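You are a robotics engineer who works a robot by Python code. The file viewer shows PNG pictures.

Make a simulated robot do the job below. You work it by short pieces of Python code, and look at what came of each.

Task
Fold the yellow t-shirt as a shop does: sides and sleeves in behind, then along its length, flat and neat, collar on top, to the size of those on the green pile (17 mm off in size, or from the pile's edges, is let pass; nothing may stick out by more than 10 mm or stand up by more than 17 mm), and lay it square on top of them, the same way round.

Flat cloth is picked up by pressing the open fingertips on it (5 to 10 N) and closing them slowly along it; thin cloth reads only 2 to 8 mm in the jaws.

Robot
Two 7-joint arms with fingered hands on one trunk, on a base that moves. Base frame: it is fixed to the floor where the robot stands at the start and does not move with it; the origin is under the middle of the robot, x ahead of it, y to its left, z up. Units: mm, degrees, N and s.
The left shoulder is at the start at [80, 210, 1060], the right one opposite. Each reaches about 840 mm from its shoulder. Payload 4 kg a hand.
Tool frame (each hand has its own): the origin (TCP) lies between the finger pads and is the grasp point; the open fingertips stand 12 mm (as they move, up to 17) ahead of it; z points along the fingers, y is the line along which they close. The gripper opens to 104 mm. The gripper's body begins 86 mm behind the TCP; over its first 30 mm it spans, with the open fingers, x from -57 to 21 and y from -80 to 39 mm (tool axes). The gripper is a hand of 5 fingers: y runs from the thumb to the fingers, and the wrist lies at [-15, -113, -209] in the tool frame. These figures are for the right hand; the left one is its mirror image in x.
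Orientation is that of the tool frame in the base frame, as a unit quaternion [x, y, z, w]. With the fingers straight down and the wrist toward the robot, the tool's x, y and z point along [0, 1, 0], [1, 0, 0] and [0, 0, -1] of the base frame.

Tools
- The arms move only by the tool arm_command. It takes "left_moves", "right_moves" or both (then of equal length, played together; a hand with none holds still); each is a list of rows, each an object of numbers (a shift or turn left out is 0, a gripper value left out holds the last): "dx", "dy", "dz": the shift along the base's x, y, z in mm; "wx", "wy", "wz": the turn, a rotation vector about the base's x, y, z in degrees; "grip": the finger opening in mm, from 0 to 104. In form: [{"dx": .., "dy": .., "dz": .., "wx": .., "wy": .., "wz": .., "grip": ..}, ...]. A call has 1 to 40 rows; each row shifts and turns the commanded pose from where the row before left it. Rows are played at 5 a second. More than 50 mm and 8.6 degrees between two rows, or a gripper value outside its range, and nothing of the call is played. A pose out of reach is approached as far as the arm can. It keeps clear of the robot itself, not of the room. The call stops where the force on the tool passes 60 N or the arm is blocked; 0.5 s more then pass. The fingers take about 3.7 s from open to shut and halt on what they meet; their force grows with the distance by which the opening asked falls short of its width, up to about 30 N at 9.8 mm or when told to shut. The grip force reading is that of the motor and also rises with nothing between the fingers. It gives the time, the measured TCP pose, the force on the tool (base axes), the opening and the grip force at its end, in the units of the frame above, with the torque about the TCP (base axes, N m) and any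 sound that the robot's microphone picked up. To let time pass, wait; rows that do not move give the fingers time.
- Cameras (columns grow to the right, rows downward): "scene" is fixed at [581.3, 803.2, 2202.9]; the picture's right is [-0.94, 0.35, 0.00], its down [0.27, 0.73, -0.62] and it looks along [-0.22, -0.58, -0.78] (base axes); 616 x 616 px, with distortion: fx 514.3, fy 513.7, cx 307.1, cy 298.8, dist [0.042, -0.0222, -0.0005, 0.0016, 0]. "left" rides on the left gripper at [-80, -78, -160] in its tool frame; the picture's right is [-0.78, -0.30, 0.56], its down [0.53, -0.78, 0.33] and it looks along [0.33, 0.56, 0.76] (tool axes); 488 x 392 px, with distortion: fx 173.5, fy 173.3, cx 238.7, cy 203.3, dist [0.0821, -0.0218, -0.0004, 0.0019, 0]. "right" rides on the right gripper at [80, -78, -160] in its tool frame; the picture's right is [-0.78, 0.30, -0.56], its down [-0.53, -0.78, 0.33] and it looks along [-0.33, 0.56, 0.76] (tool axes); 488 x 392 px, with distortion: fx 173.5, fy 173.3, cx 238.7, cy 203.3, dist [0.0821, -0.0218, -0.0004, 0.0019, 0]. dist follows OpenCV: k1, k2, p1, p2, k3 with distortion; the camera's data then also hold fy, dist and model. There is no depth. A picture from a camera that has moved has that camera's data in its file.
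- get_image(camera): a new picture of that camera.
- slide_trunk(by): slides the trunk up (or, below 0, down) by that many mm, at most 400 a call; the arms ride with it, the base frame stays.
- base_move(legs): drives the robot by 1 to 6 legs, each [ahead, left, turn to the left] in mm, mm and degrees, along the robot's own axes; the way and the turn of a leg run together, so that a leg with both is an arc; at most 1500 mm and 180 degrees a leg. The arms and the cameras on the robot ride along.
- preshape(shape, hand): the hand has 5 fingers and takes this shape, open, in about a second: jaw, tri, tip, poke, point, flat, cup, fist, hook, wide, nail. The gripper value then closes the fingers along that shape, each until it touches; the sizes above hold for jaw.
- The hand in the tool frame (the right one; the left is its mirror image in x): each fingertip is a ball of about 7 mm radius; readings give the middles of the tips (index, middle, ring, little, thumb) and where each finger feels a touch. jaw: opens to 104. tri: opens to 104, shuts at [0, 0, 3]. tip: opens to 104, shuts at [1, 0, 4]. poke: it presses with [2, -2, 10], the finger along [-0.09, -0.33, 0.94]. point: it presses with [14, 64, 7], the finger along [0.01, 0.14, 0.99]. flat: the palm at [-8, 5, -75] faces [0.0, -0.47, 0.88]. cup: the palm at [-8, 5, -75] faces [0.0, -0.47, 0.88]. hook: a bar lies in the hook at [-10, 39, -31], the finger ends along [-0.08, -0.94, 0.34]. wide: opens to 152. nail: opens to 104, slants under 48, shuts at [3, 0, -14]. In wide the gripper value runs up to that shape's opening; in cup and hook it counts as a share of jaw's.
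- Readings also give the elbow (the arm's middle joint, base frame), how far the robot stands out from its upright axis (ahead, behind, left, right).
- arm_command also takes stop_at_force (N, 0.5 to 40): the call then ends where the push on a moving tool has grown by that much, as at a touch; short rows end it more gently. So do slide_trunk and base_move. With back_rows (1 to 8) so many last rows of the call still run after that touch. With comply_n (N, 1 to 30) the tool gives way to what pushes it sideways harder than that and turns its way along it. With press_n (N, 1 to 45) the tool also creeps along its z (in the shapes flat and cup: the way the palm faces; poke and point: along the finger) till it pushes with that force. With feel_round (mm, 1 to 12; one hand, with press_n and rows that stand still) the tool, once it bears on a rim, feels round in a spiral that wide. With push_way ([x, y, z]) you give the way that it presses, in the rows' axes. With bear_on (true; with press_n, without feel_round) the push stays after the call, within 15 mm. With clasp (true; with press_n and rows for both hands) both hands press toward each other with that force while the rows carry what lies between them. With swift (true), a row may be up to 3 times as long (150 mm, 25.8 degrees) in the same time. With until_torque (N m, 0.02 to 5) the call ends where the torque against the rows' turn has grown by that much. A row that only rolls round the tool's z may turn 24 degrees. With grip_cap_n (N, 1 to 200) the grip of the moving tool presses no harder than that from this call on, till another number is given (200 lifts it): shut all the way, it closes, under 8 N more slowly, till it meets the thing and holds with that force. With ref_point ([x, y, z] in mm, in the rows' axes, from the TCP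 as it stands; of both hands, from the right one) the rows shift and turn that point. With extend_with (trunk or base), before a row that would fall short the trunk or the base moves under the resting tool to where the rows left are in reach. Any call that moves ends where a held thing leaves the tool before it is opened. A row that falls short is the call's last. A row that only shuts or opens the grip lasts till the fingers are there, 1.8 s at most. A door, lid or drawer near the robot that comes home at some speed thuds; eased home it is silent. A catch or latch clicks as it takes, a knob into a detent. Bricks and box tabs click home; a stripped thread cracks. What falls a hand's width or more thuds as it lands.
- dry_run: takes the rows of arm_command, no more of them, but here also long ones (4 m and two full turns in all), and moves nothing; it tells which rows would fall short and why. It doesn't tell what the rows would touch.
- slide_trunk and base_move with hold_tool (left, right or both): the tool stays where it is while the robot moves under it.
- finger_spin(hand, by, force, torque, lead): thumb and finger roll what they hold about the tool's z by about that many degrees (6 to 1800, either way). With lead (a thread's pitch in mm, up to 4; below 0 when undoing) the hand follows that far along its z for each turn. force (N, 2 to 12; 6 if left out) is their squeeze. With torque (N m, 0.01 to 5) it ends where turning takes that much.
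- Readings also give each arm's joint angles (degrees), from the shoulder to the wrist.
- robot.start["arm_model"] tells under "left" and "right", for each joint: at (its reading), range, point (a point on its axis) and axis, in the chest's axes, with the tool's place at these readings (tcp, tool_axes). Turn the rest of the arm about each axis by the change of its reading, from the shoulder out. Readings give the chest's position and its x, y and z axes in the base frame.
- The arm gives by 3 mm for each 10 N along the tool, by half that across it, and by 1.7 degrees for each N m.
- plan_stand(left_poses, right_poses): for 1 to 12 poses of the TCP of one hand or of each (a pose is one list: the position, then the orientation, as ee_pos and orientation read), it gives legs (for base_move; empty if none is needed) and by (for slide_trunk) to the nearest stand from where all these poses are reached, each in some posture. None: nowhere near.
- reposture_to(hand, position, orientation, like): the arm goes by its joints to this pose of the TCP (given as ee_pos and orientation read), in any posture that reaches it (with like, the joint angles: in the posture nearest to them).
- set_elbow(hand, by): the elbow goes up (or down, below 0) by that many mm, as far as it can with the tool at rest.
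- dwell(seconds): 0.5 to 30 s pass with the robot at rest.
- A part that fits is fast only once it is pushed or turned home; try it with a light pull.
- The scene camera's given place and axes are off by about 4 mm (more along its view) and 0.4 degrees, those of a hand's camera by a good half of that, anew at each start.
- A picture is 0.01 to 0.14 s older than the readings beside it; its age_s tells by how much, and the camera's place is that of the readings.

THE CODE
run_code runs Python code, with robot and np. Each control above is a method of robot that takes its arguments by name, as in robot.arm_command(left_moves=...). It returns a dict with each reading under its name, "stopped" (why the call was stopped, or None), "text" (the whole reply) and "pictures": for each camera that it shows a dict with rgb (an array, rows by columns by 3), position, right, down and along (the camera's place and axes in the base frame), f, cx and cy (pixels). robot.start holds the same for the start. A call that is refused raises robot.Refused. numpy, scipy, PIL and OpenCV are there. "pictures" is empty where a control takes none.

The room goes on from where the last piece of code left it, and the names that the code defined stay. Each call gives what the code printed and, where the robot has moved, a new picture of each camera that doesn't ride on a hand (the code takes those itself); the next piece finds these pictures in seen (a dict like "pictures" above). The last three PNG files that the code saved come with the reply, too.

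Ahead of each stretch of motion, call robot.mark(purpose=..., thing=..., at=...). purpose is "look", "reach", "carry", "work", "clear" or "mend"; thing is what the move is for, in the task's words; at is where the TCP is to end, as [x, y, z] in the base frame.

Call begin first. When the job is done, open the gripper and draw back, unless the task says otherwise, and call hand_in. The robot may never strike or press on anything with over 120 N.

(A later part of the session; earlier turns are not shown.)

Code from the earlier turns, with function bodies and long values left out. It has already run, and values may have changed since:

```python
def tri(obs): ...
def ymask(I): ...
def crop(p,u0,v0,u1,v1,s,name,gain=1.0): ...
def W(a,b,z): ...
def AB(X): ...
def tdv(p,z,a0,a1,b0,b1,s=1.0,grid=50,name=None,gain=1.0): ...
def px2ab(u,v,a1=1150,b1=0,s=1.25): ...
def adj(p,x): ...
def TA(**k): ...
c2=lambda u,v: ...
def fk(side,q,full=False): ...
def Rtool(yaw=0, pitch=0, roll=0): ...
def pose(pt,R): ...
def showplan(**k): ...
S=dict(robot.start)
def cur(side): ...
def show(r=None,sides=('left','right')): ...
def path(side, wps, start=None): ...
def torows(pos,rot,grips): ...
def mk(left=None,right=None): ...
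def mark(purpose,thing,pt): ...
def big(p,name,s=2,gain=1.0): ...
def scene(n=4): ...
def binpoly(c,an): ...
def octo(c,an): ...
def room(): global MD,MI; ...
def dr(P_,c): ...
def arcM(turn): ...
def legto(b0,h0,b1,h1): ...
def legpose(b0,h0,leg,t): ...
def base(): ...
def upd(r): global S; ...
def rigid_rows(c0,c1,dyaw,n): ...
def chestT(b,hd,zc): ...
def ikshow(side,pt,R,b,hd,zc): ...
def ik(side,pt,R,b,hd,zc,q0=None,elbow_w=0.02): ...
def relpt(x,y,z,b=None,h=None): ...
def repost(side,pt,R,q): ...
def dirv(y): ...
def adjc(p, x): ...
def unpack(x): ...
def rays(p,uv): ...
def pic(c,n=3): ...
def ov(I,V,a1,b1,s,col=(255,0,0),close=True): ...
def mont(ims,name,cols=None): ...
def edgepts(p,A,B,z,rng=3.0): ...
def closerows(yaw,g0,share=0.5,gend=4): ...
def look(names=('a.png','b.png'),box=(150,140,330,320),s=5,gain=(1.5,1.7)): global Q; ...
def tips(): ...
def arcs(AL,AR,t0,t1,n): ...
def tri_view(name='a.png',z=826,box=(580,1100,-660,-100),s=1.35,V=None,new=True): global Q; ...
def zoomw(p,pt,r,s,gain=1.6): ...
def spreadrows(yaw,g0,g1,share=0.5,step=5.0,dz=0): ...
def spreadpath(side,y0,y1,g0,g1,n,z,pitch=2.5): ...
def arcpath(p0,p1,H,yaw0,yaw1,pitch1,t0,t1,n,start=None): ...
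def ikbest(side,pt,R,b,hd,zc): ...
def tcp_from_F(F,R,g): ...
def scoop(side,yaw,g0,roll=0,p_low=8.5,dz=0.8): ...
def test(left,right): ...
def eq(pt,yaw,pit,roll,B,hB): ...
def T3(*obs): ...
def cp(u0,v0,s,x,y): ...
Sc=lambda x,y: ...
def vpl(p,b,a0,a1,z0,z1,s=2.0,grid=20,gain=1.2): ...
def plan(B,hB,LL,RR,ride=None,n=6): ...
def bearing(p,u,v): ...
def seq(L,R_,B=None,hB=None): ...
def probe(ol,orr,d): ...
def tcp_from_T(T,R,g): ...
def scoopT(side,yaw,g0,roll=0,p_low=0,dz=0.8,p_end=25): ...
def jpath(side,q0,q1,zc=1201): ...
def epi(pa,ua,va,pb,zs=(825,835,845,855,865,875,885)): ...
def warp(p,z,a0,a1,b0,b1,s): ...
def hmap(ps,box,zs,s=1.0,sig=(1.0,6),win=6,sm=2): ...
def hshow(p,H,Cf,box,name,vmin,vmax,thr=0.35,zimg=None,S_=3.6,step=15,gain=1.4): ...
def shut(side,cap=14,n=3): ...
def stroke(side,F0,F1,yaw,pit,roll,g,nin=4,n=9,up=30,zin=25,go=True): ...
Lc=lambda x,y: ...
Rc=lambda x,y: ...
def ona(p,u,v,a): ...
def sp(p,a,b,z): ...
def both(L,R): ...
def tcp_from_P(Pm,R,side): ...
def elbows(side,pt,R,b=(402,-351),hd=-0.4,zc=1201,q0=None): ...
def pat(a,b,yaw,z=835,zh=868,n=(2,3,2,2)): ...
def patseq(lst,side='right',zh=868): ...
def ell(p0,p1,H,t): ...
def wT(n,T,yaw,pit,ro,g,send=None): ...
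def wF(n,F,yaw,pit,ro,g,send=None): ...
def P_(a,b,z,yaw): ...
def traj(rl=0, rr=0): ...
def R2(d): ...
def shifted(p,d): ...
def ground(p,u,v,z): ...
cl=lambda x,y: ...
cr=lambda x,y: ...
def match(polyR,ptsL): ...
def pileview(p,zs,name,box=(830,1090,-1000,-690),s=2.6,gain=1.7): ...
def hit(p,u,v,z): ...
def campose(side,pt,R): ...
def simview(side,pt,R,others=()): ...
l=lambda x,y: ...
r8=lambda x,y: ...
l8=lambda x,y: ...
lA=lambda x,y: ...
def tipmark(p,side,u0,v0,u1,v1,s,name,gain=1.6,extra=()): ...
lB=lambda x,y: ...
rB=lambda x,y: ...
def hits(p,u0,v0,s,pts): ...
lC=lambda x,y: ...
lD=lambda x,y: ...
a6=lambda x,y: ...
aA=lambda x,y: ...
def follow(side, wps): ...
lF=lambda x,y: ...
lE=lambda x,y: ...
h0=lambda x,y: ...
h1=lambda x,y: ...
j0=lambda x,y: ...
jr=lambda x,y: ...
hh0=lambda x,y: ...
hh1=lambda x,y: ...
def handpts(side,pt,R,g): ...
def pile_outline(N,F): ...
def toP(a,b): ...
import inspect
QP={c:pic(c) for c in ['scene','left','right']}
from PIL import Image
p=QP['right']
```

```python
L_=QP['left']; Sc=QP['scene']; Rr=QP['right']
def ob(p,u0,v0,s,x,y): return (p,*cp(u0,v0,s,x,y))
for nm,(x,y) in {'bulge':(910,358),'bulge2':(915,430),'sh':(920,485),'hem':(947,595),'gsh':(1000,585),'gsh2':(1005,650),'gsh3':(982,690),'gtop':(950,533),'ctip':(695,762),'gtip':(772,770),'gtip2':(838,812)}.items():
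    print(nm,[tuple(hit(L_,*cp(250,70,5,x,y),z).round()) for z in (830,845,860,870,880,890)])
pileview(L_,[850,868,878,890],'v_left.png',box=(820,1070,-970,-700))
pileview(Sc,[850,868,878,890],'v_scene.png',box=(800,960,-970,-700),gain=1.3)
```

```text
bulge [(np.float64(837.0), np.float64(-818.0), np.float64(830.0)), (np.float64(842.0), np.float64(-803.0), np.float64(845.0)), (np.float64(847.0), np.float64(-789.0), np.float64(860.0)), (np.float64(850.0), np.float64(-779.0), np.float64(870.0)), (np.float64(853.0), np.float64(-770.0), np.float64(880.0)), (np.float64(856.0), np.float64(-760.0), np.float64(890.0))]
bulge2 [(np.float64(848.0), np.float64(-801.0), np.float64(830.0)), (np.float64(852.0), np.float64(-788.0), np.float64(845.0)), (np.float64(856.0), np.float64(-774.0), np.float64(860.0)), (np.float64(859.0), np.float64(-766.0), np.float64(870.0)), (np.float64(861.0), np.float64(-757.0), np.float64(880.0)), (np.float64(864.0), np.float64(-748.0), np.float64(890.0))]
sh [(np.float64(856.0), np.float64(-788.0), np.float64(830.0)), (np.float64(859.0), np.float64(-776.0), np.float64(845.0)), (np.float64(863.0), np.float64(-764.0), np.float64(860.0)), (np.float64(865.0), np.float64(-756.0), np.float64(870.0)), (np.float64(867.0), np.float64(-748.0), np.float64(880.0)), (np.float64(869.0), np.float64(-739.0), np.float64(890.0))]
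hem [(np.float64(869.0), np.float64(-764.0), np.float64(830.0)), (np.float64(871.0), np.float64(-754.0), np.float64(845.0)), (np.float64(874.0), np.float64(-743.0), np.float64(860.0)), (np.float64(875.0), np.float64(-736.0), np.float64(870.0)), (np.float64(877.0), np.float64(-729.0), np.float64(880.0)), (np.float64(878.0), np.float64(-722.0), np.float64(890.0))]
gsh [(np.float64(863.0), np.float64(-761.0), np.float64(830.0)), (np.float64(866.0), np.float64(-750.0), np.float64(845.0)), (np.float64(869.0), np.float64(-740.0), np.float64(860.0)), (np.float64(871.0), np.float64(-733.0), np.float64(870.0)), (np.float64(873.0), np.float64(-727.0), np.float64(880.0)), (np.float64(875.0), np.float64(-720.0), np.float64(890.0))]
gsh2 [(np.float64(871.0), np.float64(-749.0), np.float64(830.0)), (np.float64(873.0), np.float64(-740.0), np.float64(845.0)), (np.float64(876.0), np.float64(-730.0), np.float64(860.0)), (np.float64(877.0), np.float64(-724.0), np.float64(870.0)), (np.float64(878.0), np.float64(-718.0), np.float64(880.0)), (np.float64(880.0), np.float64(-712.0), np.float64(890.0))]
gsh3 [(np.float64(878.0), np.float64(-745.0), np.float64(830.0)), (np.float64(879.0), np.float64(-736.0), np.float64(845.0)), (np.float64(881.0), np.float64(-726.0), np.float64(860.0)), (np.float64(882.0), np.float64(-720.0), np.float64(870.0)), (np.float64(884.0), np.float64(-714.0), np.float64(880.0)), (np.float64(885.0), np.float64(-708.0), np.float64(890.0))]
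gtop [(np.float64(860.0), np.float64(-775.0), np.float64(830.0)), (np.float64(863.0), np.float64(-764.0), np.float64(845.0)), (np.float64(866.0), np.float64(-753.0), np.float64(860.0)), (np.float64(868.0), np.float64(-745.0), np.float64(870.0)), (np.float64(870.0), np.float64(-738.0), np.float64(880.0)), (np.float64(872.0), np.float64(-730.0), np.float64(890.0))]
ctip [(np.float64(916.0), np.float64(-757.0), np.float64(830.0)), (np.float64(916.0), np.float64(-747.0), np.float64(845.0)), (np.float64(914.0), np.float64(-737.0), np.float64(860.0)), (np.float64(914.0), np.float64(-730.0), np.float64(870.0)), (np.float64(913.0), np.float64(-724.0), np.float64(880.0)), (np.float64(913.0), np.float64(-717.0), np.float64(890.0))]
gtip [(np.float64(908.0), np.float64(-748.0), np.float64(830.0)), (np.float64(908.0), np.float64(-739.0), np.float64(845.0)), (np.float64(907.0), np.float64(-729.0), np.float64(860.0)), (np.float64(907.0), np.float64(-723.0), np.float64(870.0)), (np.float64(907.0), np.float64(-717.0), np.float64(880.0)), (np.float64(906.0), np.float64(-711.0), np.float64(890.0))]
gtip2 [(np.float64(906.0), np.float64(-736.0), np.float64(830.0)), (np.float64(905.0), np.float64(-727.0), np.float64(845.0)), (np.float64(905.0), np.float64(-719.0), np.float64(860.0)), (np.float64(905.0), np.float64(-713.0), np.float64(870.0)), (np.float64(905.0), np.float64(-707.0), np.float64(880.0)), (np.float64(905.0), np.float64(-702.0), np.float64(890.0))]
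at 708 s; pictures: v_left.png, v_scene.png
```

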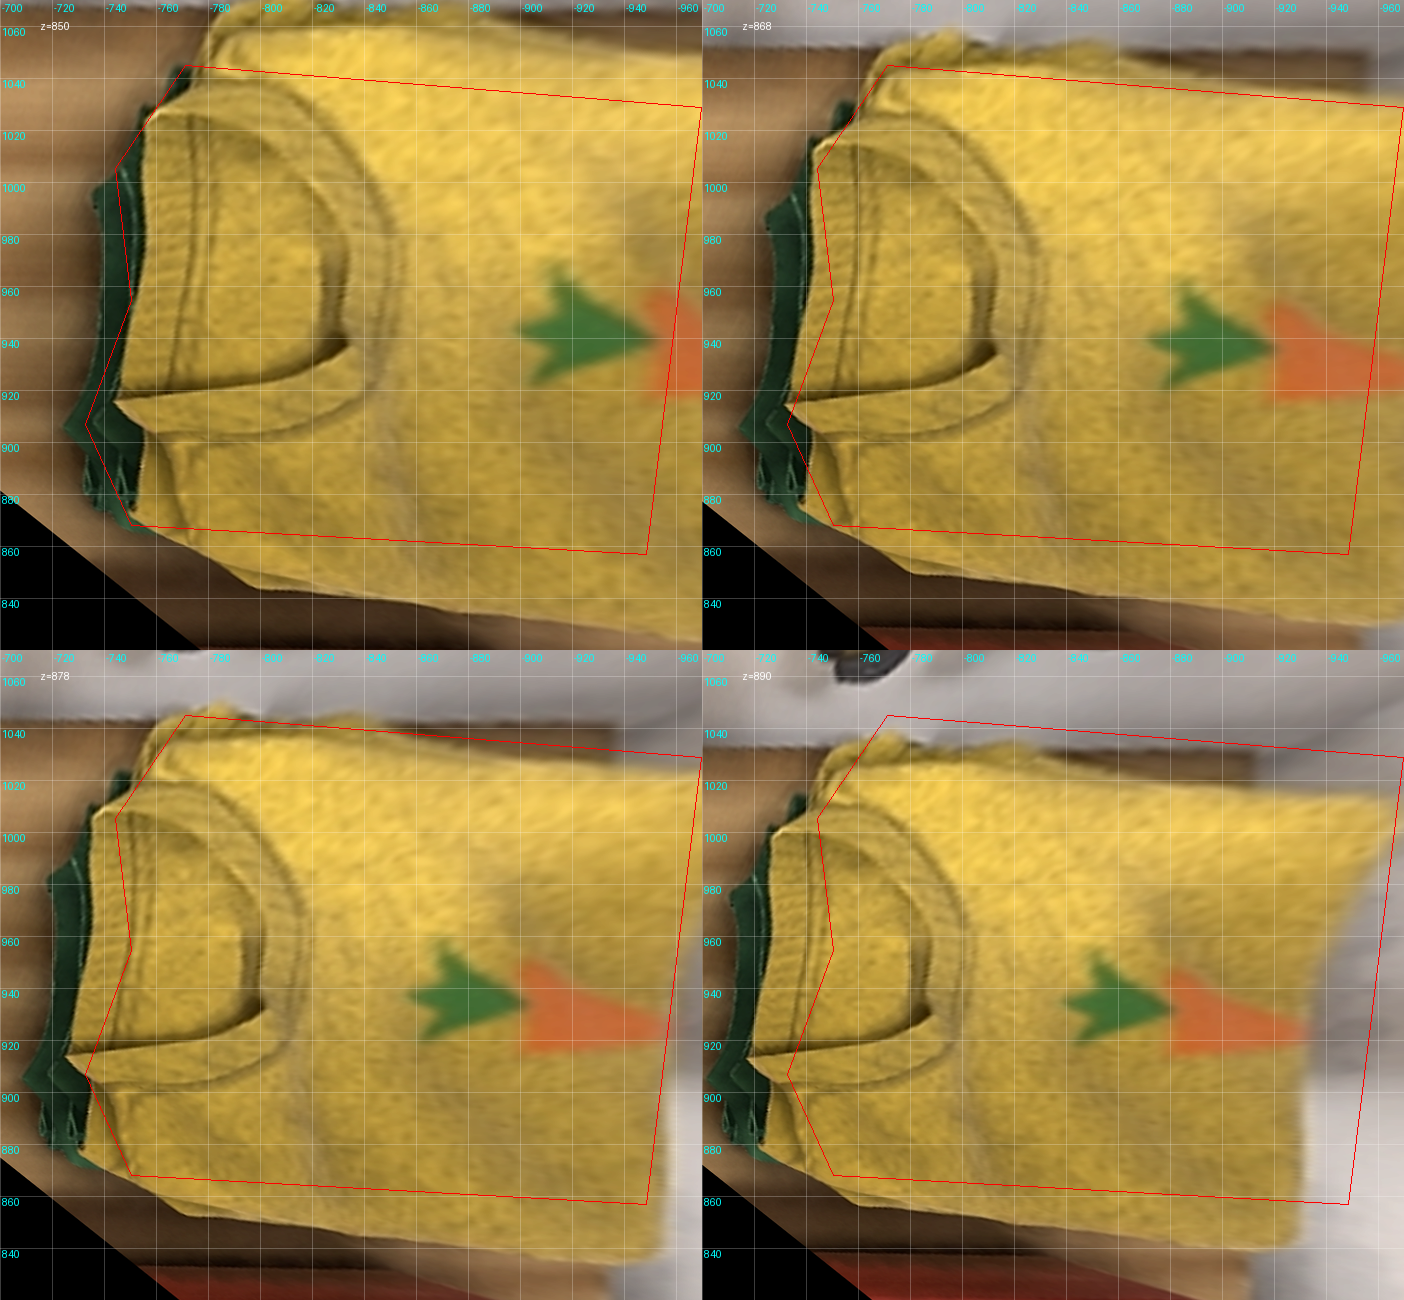

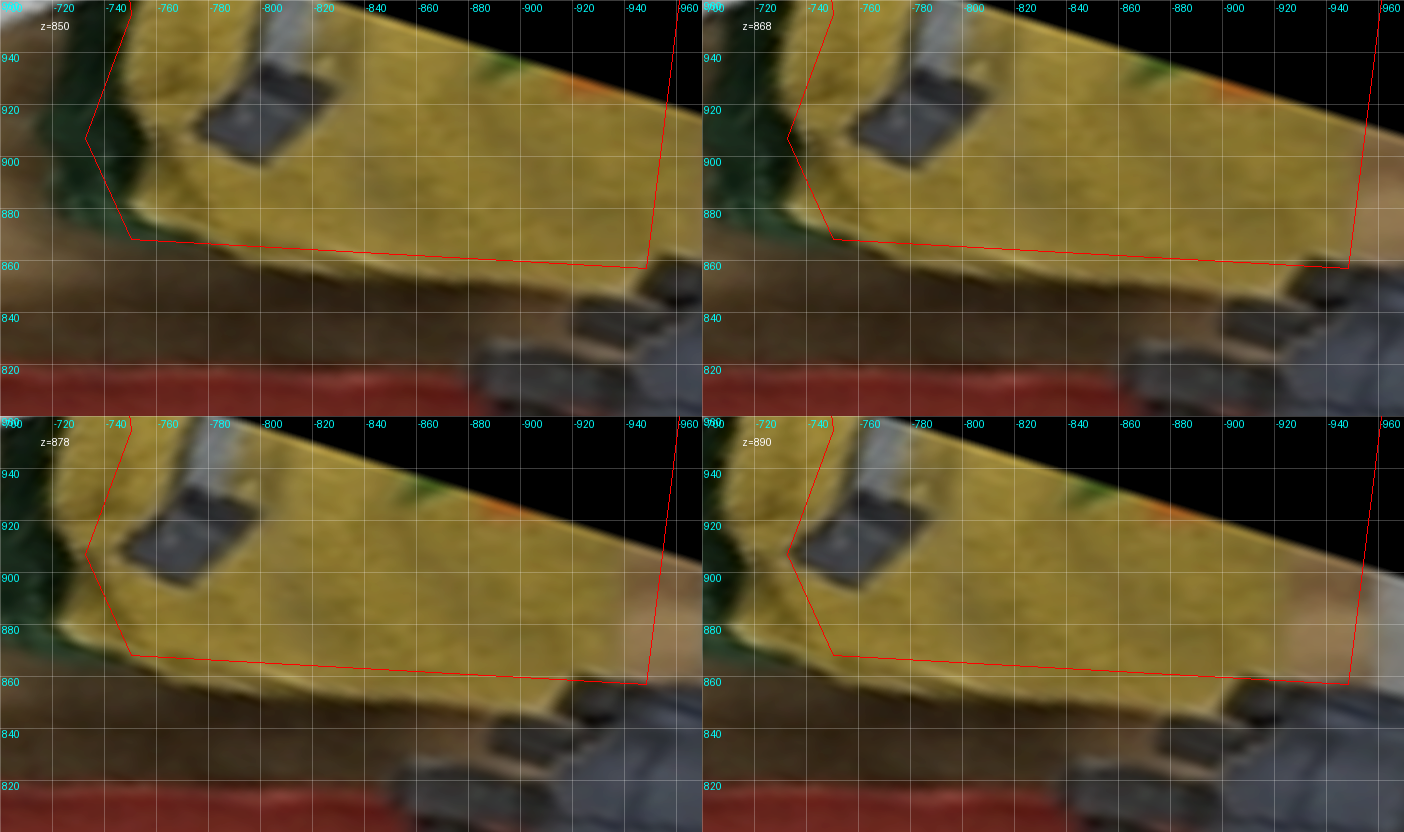

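```python
show()
print(S['text'][-900:] if 'text' in S else '')
for k in S:
    if 'tip' in k: print(k,S[k])
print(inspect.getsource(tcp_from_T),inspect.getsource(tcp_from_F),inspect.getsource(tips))
tips()
for yaw,pit,ro in [(96,0,-15),(90,-5,-15),(86,-24,-15),(60,-10,-15)]:
    R=Rtool(yaw,pit,ro); w=[(4,(838,-805,920),R),(3,(838,-805,873),R)]
    print(yaw,pit,ro); follow('right',w); print(handpts('right',(838,-805,873),R,28).round())
```

```text
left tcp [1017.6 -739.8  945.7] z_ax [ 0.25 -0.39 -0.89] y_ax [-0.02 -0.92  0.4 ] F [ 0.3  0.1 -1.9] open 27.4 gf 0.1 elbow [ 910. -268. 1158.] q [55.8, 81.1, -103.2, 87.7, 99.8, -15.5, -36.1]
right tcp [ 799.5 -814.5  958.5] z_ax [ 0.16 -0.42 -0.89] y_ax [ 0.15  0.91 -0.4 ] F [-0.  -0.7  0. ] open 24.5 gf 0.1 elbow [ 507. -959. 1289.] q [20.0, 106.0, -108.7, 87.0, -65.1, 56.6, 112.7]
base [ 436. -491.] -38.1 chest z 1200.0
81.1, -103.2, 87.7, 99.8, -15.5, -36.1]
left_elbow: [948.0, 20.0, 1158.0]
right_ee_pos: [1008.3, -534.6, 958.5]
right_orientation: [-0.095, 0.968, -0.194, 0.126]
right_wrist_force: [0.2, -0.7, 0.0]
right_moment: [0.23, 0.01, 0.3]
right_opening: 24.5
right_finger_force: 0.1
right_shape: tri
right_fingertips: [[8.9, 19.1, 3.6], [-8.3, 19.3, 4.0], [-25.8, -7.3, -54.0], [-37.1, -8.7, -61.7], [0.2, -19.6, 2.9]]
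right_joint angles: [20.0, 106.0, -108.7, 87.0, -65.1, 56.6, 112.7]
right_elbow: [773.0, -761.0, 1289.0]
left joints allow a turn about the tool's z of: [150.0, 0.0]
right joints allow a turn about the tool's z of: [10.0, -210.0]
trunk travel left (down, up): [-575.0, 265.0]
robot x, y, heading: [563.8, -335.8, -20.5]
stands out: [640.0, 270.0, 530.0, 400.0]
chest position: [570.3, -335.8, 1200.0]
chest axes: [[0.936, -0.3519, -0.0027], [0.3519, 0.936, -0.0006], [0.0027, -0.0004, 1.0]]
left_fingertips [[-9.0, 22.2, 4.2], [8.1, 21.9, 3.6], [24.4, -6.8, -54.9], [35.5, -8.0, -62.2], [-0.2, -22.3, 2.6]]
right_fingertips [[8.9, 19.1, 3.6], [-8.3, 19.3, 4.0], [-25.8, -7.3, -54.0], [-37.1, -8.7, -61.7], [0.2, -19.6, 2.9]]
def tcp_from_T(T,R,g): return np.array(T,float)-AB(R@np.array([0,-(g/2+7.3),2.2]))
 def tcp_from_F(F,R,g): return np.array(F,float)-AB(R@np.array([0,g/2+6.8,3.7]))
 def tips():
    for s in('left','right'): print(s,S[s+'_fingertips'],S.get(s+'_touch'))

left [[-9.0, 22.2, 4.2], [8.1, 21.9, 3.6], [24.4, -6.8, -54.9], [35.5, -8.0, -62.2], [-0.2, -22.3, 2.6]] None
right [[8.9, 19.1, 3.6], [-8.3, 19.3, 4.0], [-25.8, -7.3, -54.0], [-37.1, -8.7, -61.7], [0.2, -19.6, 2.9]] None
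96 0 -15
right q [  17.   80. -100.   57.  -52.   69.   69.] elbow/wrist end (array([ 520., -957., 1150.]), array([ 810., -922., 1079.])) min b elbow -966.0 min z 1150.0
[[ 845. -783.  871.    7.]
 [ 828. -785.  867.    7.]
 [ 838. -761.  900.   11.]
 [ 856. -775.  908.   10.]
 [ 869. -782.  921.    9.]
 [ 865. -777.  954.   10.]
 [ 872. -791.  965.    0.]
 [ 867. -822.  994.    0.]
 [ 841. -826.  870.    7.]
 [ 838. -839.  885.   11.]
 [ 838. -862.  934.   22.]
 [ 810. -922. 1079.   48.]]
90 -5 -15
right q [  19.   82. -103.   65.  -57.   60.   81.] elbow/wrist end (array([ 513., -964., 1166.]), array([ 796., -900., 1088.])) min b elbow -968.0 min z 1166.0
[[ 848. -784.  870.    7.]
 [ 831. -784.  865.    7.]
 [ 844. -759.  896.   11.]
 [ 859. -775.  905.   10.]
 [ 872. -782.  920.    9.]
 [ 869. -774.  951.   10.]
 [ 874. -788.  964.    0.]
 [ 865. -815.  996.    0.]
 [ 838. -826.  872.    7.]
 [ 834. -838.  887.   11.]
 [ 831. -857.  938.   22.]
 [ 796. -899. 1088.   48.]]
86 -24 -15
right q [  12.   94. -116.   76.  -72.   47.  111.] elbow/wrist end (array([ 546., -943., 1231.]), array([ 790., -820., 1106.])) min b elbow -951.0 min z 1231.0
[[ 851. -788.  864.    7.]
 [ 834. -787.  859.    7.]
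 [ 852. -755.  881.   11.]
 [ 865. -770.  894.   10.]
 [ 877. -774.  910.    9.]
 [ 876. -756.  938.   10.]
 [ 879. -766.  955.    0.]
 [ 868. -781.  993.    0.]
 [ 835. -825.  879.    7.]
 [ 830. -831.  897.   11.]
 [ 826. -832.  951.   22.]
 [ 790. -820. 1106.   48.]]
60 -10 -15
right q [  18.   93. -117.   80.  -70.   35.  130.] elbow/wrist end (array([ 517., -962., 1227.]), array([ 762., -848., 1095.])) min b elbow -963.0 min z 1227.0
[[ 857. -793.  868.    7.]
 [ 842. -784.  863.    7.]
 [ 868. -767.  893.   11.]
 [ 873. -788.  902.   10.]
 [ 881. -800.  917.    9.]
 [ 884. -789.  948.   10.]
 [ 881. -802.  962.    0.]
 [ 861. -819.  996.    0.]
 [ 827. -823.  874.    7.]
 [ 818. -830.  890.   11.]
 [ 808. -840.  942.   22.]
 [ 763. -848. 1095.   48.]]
at 708 s; pictures: none, as the robot has not moved
```

```python
for yaw,pit,ro in [(88,14,-10),(85,12,-10),(95,14,-10)]:
    w=[wT(5,(834,-793,905),yaw,pit,ro,78,78),wT(3,(836,-793,868),yaw,pit,ro,78),wT(4,(856,-795,868),yaw,pit,ro,78)]
    print(yaw,pit,ro); follow('right',w); print(handpts('right',w[1][1],w[1][2],78).round().tolist());  print(handpts('right',w[2][1],w[2][2],78).round().tolist())
    test(None,w)
```

```text
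88 14 -10
right q [ 11.  75. -95.  49. -45.  73.  73.] elbow/wrist end (array([ 542., -935., 1124.]), array([ 834., -911., 1057.])) min b elbow -964.0 min z 1124.0
[[844.0, -703.0, 890.0, 7.0], [827.0, -703.0, 887.0, 7.0], [842.0, -688.0, 924.0, 11.0], [859.0, -729.0, 920.0, 10.0], [873.0, -740.0, 930.0, 9.0], [872.0, -743.0, 963.0, 10.0], [878.0, -760.0, 970.0, 0.0], [873.0, -796.0, 992.0, 0.0], [836.0, -793.0, 867.0, 7.0], [834.0, -809.0, 879.0, 11.0], [835.0, -843.0, 921.0, 22.0], [814.0, -908.0, 1057.0, 48.0]]
[[864.0, -705.0, 890.0, 7.0], [847.0, -705.0, 887.0, 7.0], [862.0, -690.0, 924.0, 11.0], [879.0, -731.0, 920.0, 10.0], [893.0, -742.0, 930.0, 9.0], [892.0, -745.0, 963.0, 10.0], [898.0, -762.0, 970.0, 0.0], [893.0, -798.0, 992.0, 0.0], [856.0, -795.0, 867.0, 7.0], [854.0, -811.0, 879.0, 11.0], [855.0, -845.0, 921.0, 22.0], [834.0, -910.0, 1057.0, 48.0]]
right_moves 12 max step 23.7 7.7
every row is in reach
right fingertips at the last pose, as now bent (base frame): [[1029.0, -441.0, 880.0], [1046.0, -436.0, 883.0], [1064.0, -473.0, 936.0], [1075.0, -472.0, 945.0], [1049.0, -475.0, 873.0]]
85 12 -10
right q [ 12.  75. -96.  52. -46.  68.  77.] elbow/wrist end (array([ 537., -940., 1128.]), array([ 828., -903., 1060.])) min b elbow -964.0 min z 1128.0
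[[850.0, -703.0, 887.0, 7.0], [832.0, -702.0, 884.0, 7.0], [848.0, -687.0, 920.0, 11.0], [862.0, -729.0, 917.0, 10.0], [876.0, -740.0, 928.0, 9.0], [875.0, -741.0, 961.0, 10.0], [880.0, -759.0, 969.0, 0.0], [873.0, -794.0, 992.0, 0.0], [836.0, -793.0, 867.0, 7.0], [833.0, -808.0, 879.0, 11.0], [832.0, -841.0, 922.0, 22.0], [808.0, -900.0, 1060.0, 48.0]]
[[870.0, -705.0, 887.0, 7.0], [852.0, -704.0, 884.0, 7.0], [868.0, -689.0, 920.0, 11.0], [882.0, -731.0, 917.0, 10.0], [896.0, -742.0, 928.0, 9.0], [895.0, -743.0, 961.0, 10.0], [900.0, -761.0, 969.0, 0.0], [893.0, -796.0, 992.0, 0.0], [856.0, -795.0, 867.0, 7.0], [853.0, -810.0, 879.0, 11.0], [852.0, -843.0, 922.0, 22.0], [828.0, -902.0, 1060.0, 48.0]]
right_moves 12 max step 24.3 7.2
every row is in reach
right fingertips at the last pose, as now bent (base frame): [[1032.0, -439.0, 878.0], [1050.0, -435.0, 881.0], [1065.0, -471.0, 935.0], [1075.0, -471.0, 944.0], [1051.0, -474.0, 872.0]]
95 14 -10
right q [  8.  75. -95.  43. -44.  80.  67.] elbow/wrist end (array([ 556., -925., 1127.]), array([ 848., -913., 1057.])) min b elbow -964.0 min z 1126.0
[[833.0, -703.0, 890.0, 7.0], [816.0, -704.0, 887.0, 7.0], [829.0, -688.0, 924.0, 11.0], [851.0, -727.0, 920.0, 10.0], [866.0, -736.0, 930.0, 9.0], [865.0, -739.0, 963.0, 10.0], [874.0, -755.0, 970.0, 0.0], [873.0, -791.0, 992.0, 0.0], [836.0, -793.0, 867.0, 7.0], [836.0, -809.0, 879.0, 11.0], [841.0, -842.0, 921.0, 22.0], [828.0, -910.0, 1057.0, 48.0]]
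[[853.0, -705.0, 890.0, 7.0], [836.0, -706.0, 887.0, 7.0], [849.0, -690.0, 924.0, 11.0], [871.0, -729.0, 920.0, 10.0], [886.0, -738.0, 930.0, 9.0], [885.0, -741.0, 963.0, 10.0], [894.0, -757.0, 970.0, 0.0], [893.0, -793.0, 992.0, 0.0], [856.0, -795.0, 867.0, 7.0], [856.0, -811.0, 879.0, 11.0], [861.0, -844.0, 921.0, 22.0], [848.0, -912.0, 1057.0, 48.0]]
right_moves 12 max step 22.9 8.1
every row is in reach
right fingertips at the last pose, as now bent (base frame): [[1022.0, -445.0, 880.0], [1039.0, -438.0, 883.0], [1060.0, -472.0, 936.0], [1071.0, -470.0, 945.0], [1046.0, -476.0, 873.0]]
at 708 s; pictures: scene
```

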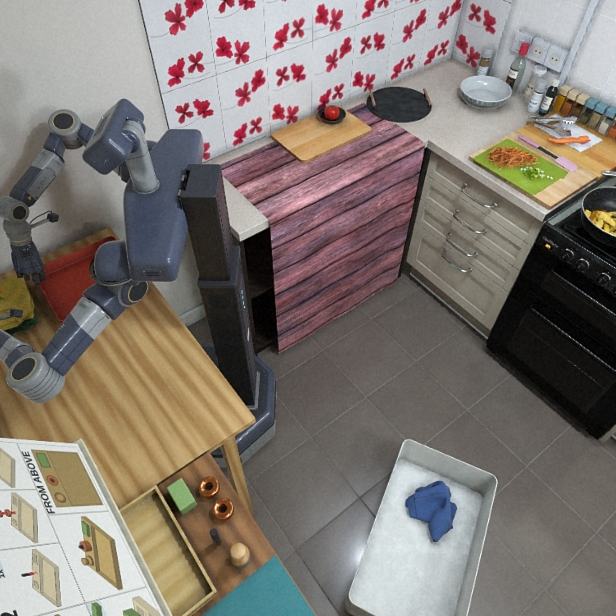

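```python
w=[wT(6,(835,-793,905),86,13,-10,78,78),wT(4,(837,-793,869),86,13,-10,78)]
mark('reach','near edge of the yellow t-shirt',w[-1][1])
r=robot.arm_command(**mk(right=w)); show(r,('right',)); tips()
QA={c:pic(c) for c in ['scene','left','right']}
tipmark(QA['left'],'right',330,60,488,240,5,'v_left.png',1.7)
tipmark(QA['right'],'right',130,150,330,350,5,'v_right.png',1.9)
crop(QA['scene'],0,270,80,350,10,'v_scene.png',1.3)
```

```text
right_moves 10 max step 20.3 6.2
stopped: None t 710.9
right tcp [ 838.8 -748.6  880.7] z_ax [ 0.19  0.21 -0.96] y_ax [0.03 0.97 0.22] F [-1.7 -2.2  0.1] open 76.0 gf 0.1 elbow [ 520. -957. 1127.] q [17.3, 75.4, -97.4, 60.0, -46.4, 67.0, 77.9]
base [ 436. -491.] -38.1 chest z 1200.0
left [[-9.0, 22.2, 4.2], [8.1, 21.9, 3.6], [24.4, -6.8, -54.9], [35.5, -8.0, -62.2], [-0.2, -22.3, 2.6]] None
right [[7.7, 44.7, 4.2], [-8.6, 46.3, 3.9], [-25.8, -7.3, -54.0], [-37.1, -8.7, -61.7], [-0.5, -47.0, 2.5]] None
at 711 s; pictures: scene, v_left.png, v_right.png, v_scene.png
```

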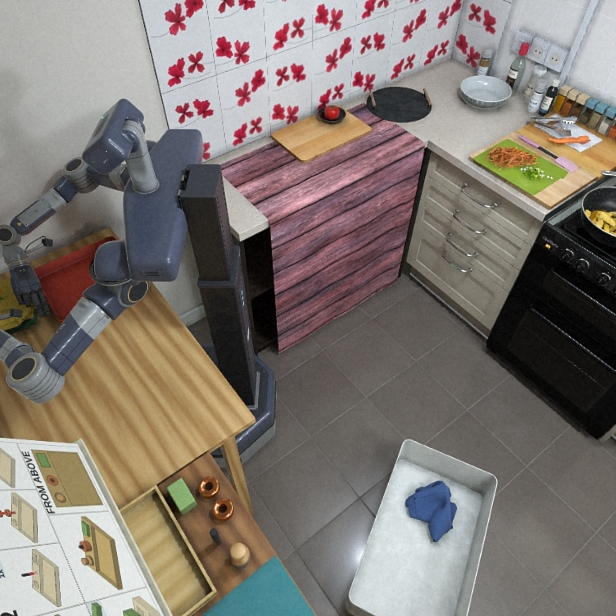

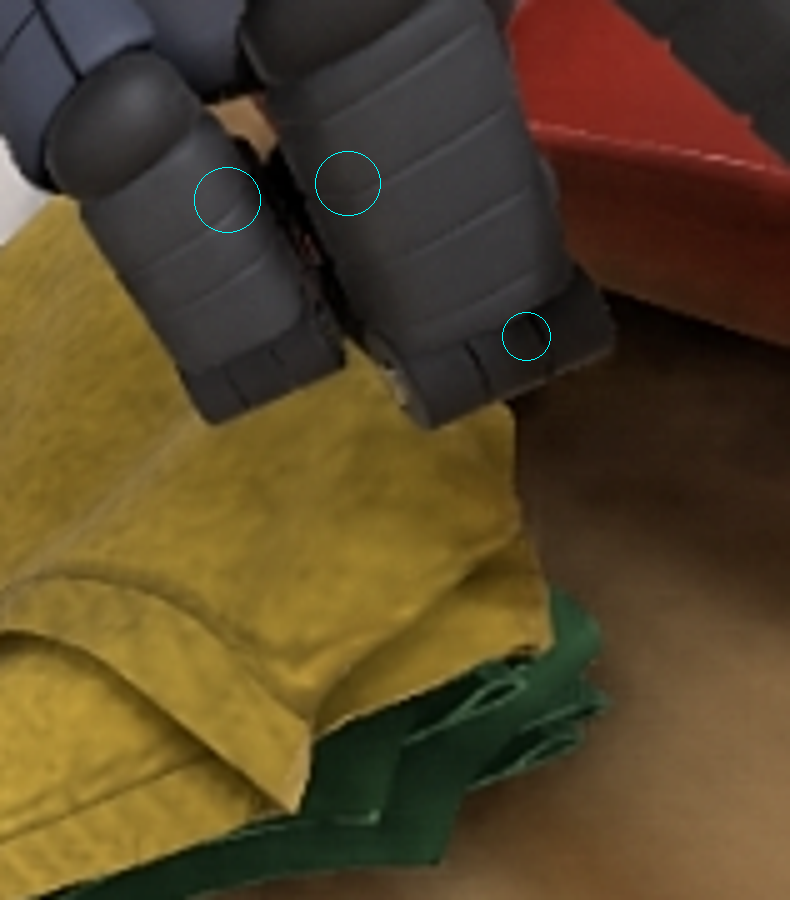

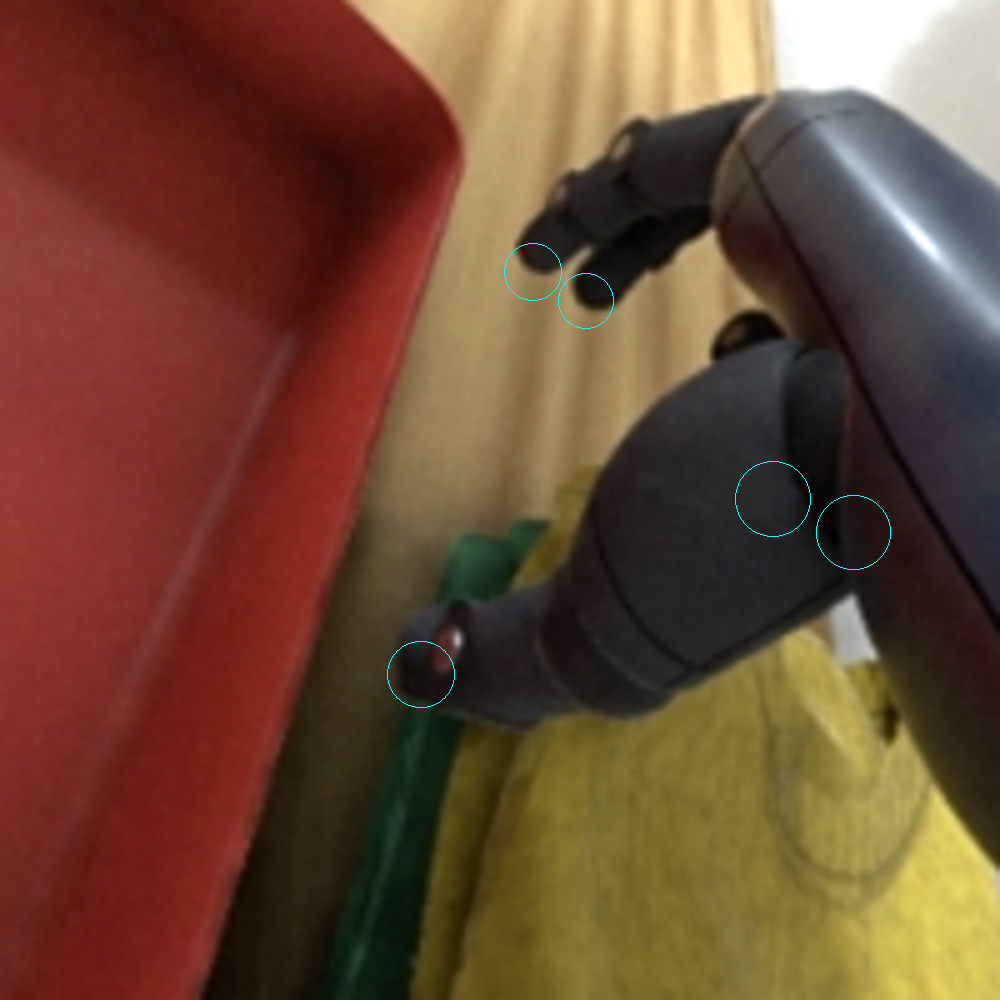

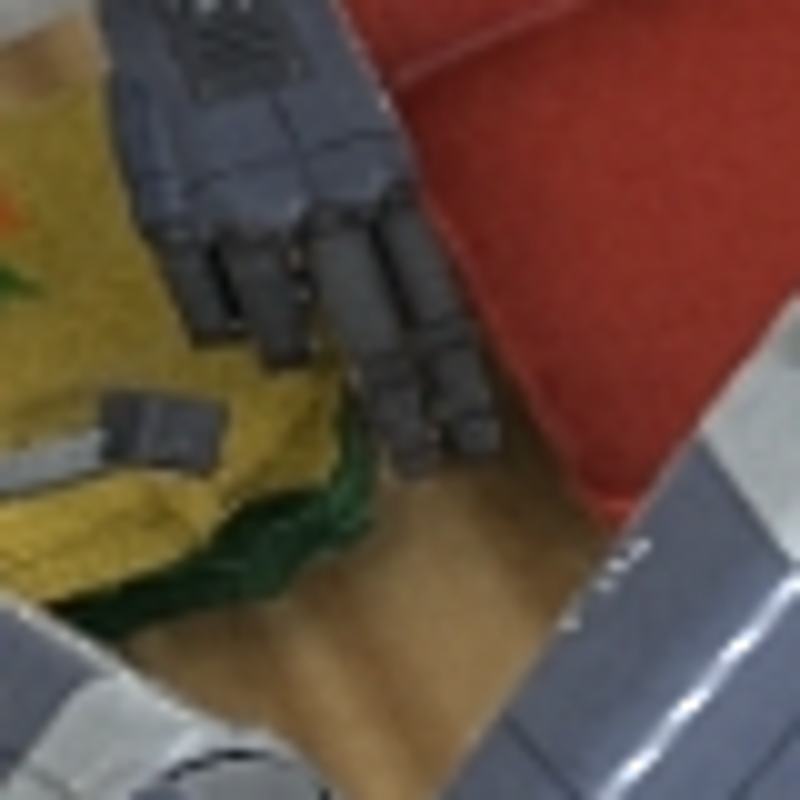

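```python
p=QA['right']; print(AB(p['position']).round())
crop(p,150,230,380,392,6,'v_right.png',1.9)
pileview(p,[830,852,868,880],'v_left.png',box=(820,1060,-980,-720),s=2.8)
```

```text
[ 732. -848. 1006.]
at 711 s; pictures: v_right.png, v_left.png
```

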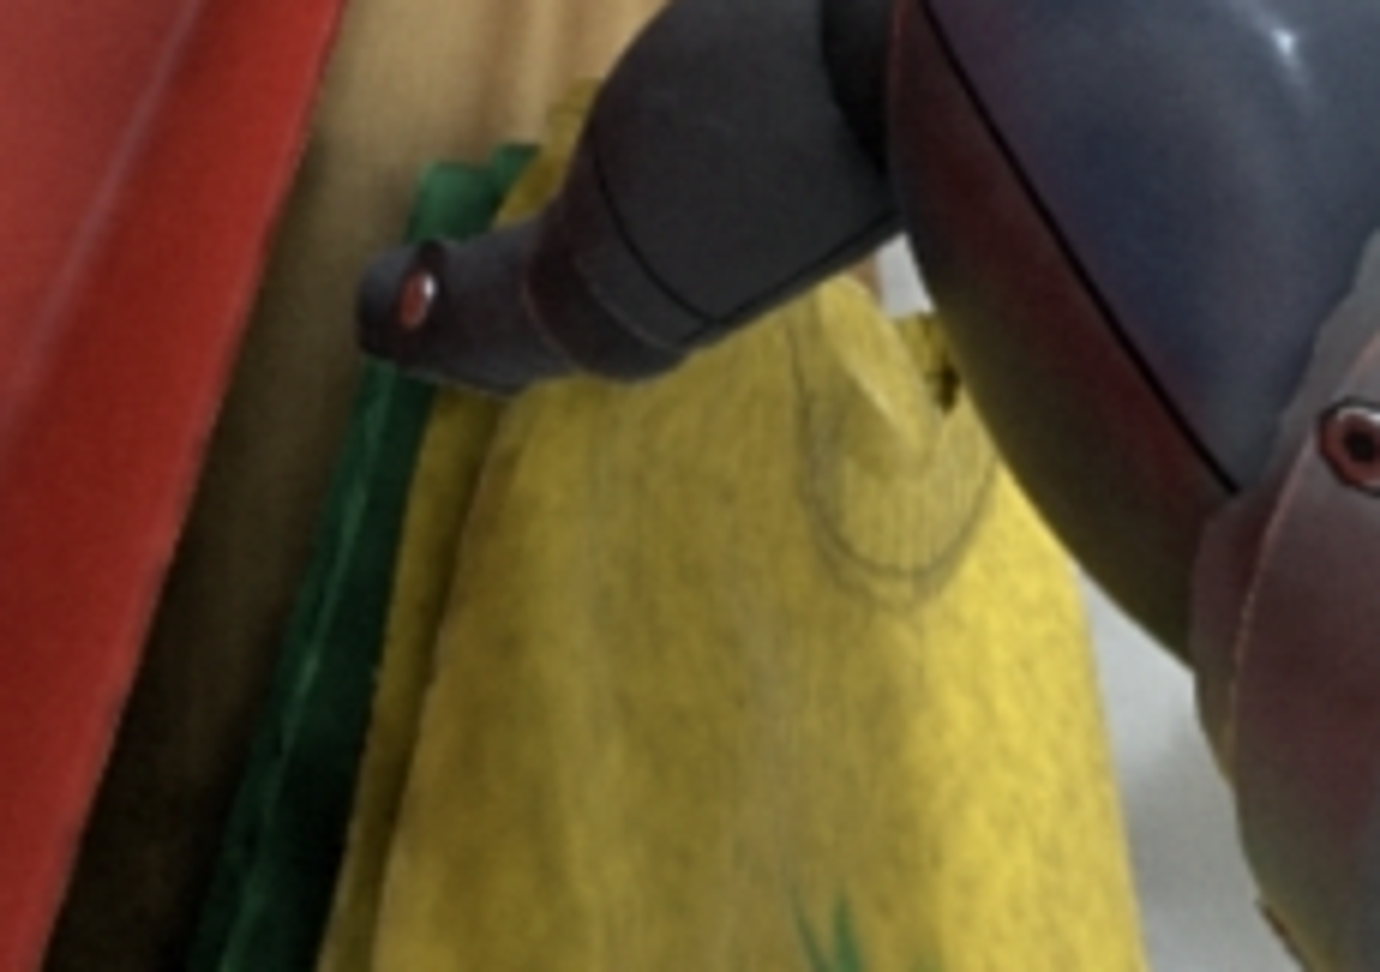

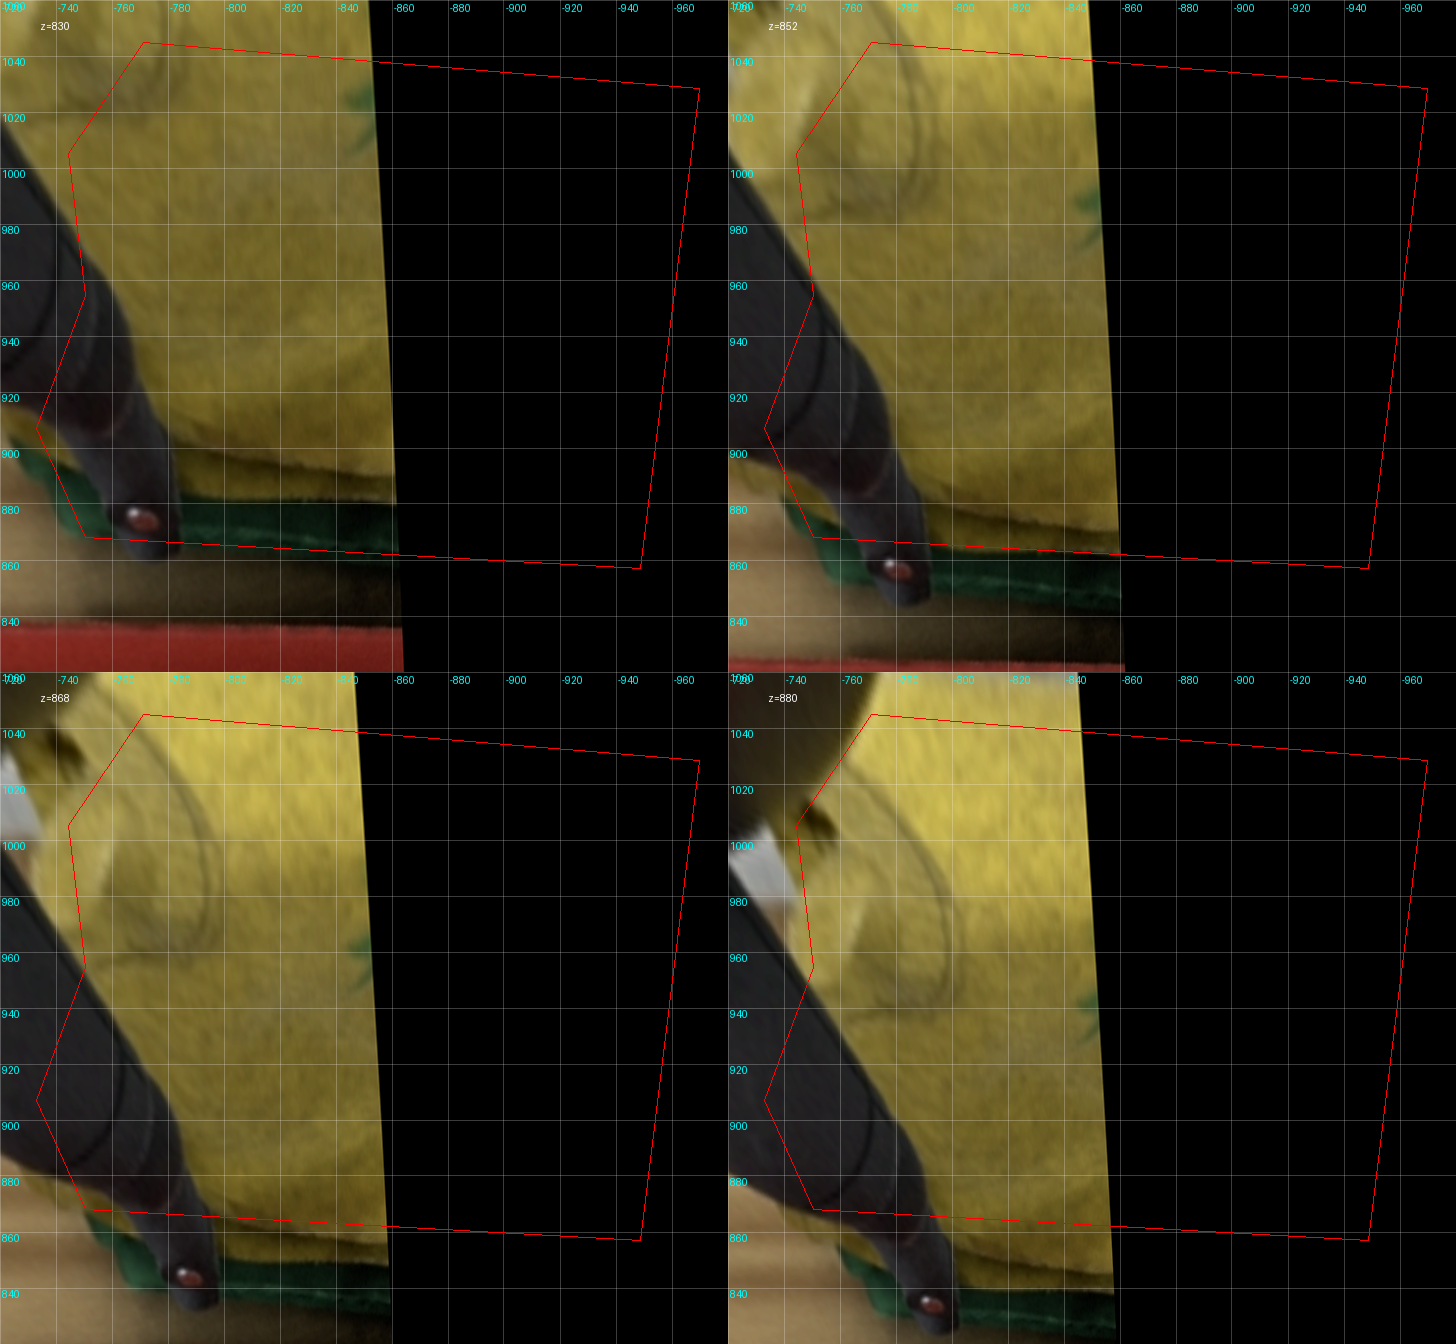

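```python
w=[wT(6,(856,-795,869.5),86,13,-10,78)]
mark('work','near edge of the yellow t-shirt',w[-1][1])
r=robot.arm_command(**mk(right=w)); show(r,('right',)); tips()
QB={c:pic(c) for c in ['scene','left','right']}
crop(QB['left'],250,70,470,280,5,'v_left.png',1.7)
crop(QB['right'],150,230,380,392,6,'v_right.png',1.9)
mont([Image.fromarray(np.clip(q['scene']['rgb'][270:350,0:80]*1.3,0,255).astype(np.uint8)).resize((720,720),Image.BICUBIC) for q in (QA,QB)],'v_scene.png',2)
```

```text
right_moves 6 max step 3.7 0.0
stopped: None t 712.4
right tcp [ 856.6 -750.2  882.2] z_ax [ 0.19  0.21 -0.96] y_ax [0.03 0.97 0.22] F [-2.8 -2.3  0.9] open 76.0 gf 0.1 elbow [ 536. -946. 1128.] q [13.7, 75.7, -96.2, 54.4, -45.5, 68.9, 76.7]
base [ 436. -491.] -38.1 chest z 1200.0
left [[-9.0, 22.2, 4.2], [8.1, 21.9, 3.6], [24.4, -6.8, -54.9], [35.5, -8.0, -62.2], [-0.2, -22.3, 2.6]] None
right [[7.7, 44.7, 4.2], [-8.6, 46.3, 3.9], [-25.8, -7.3, -54.0], [-37.1, -8.7, -61.7], [-0.5, -47.0, 2.5]] None
at 712 s; pictures: scene, v_left.png, v_right.png, v_scene.png
```

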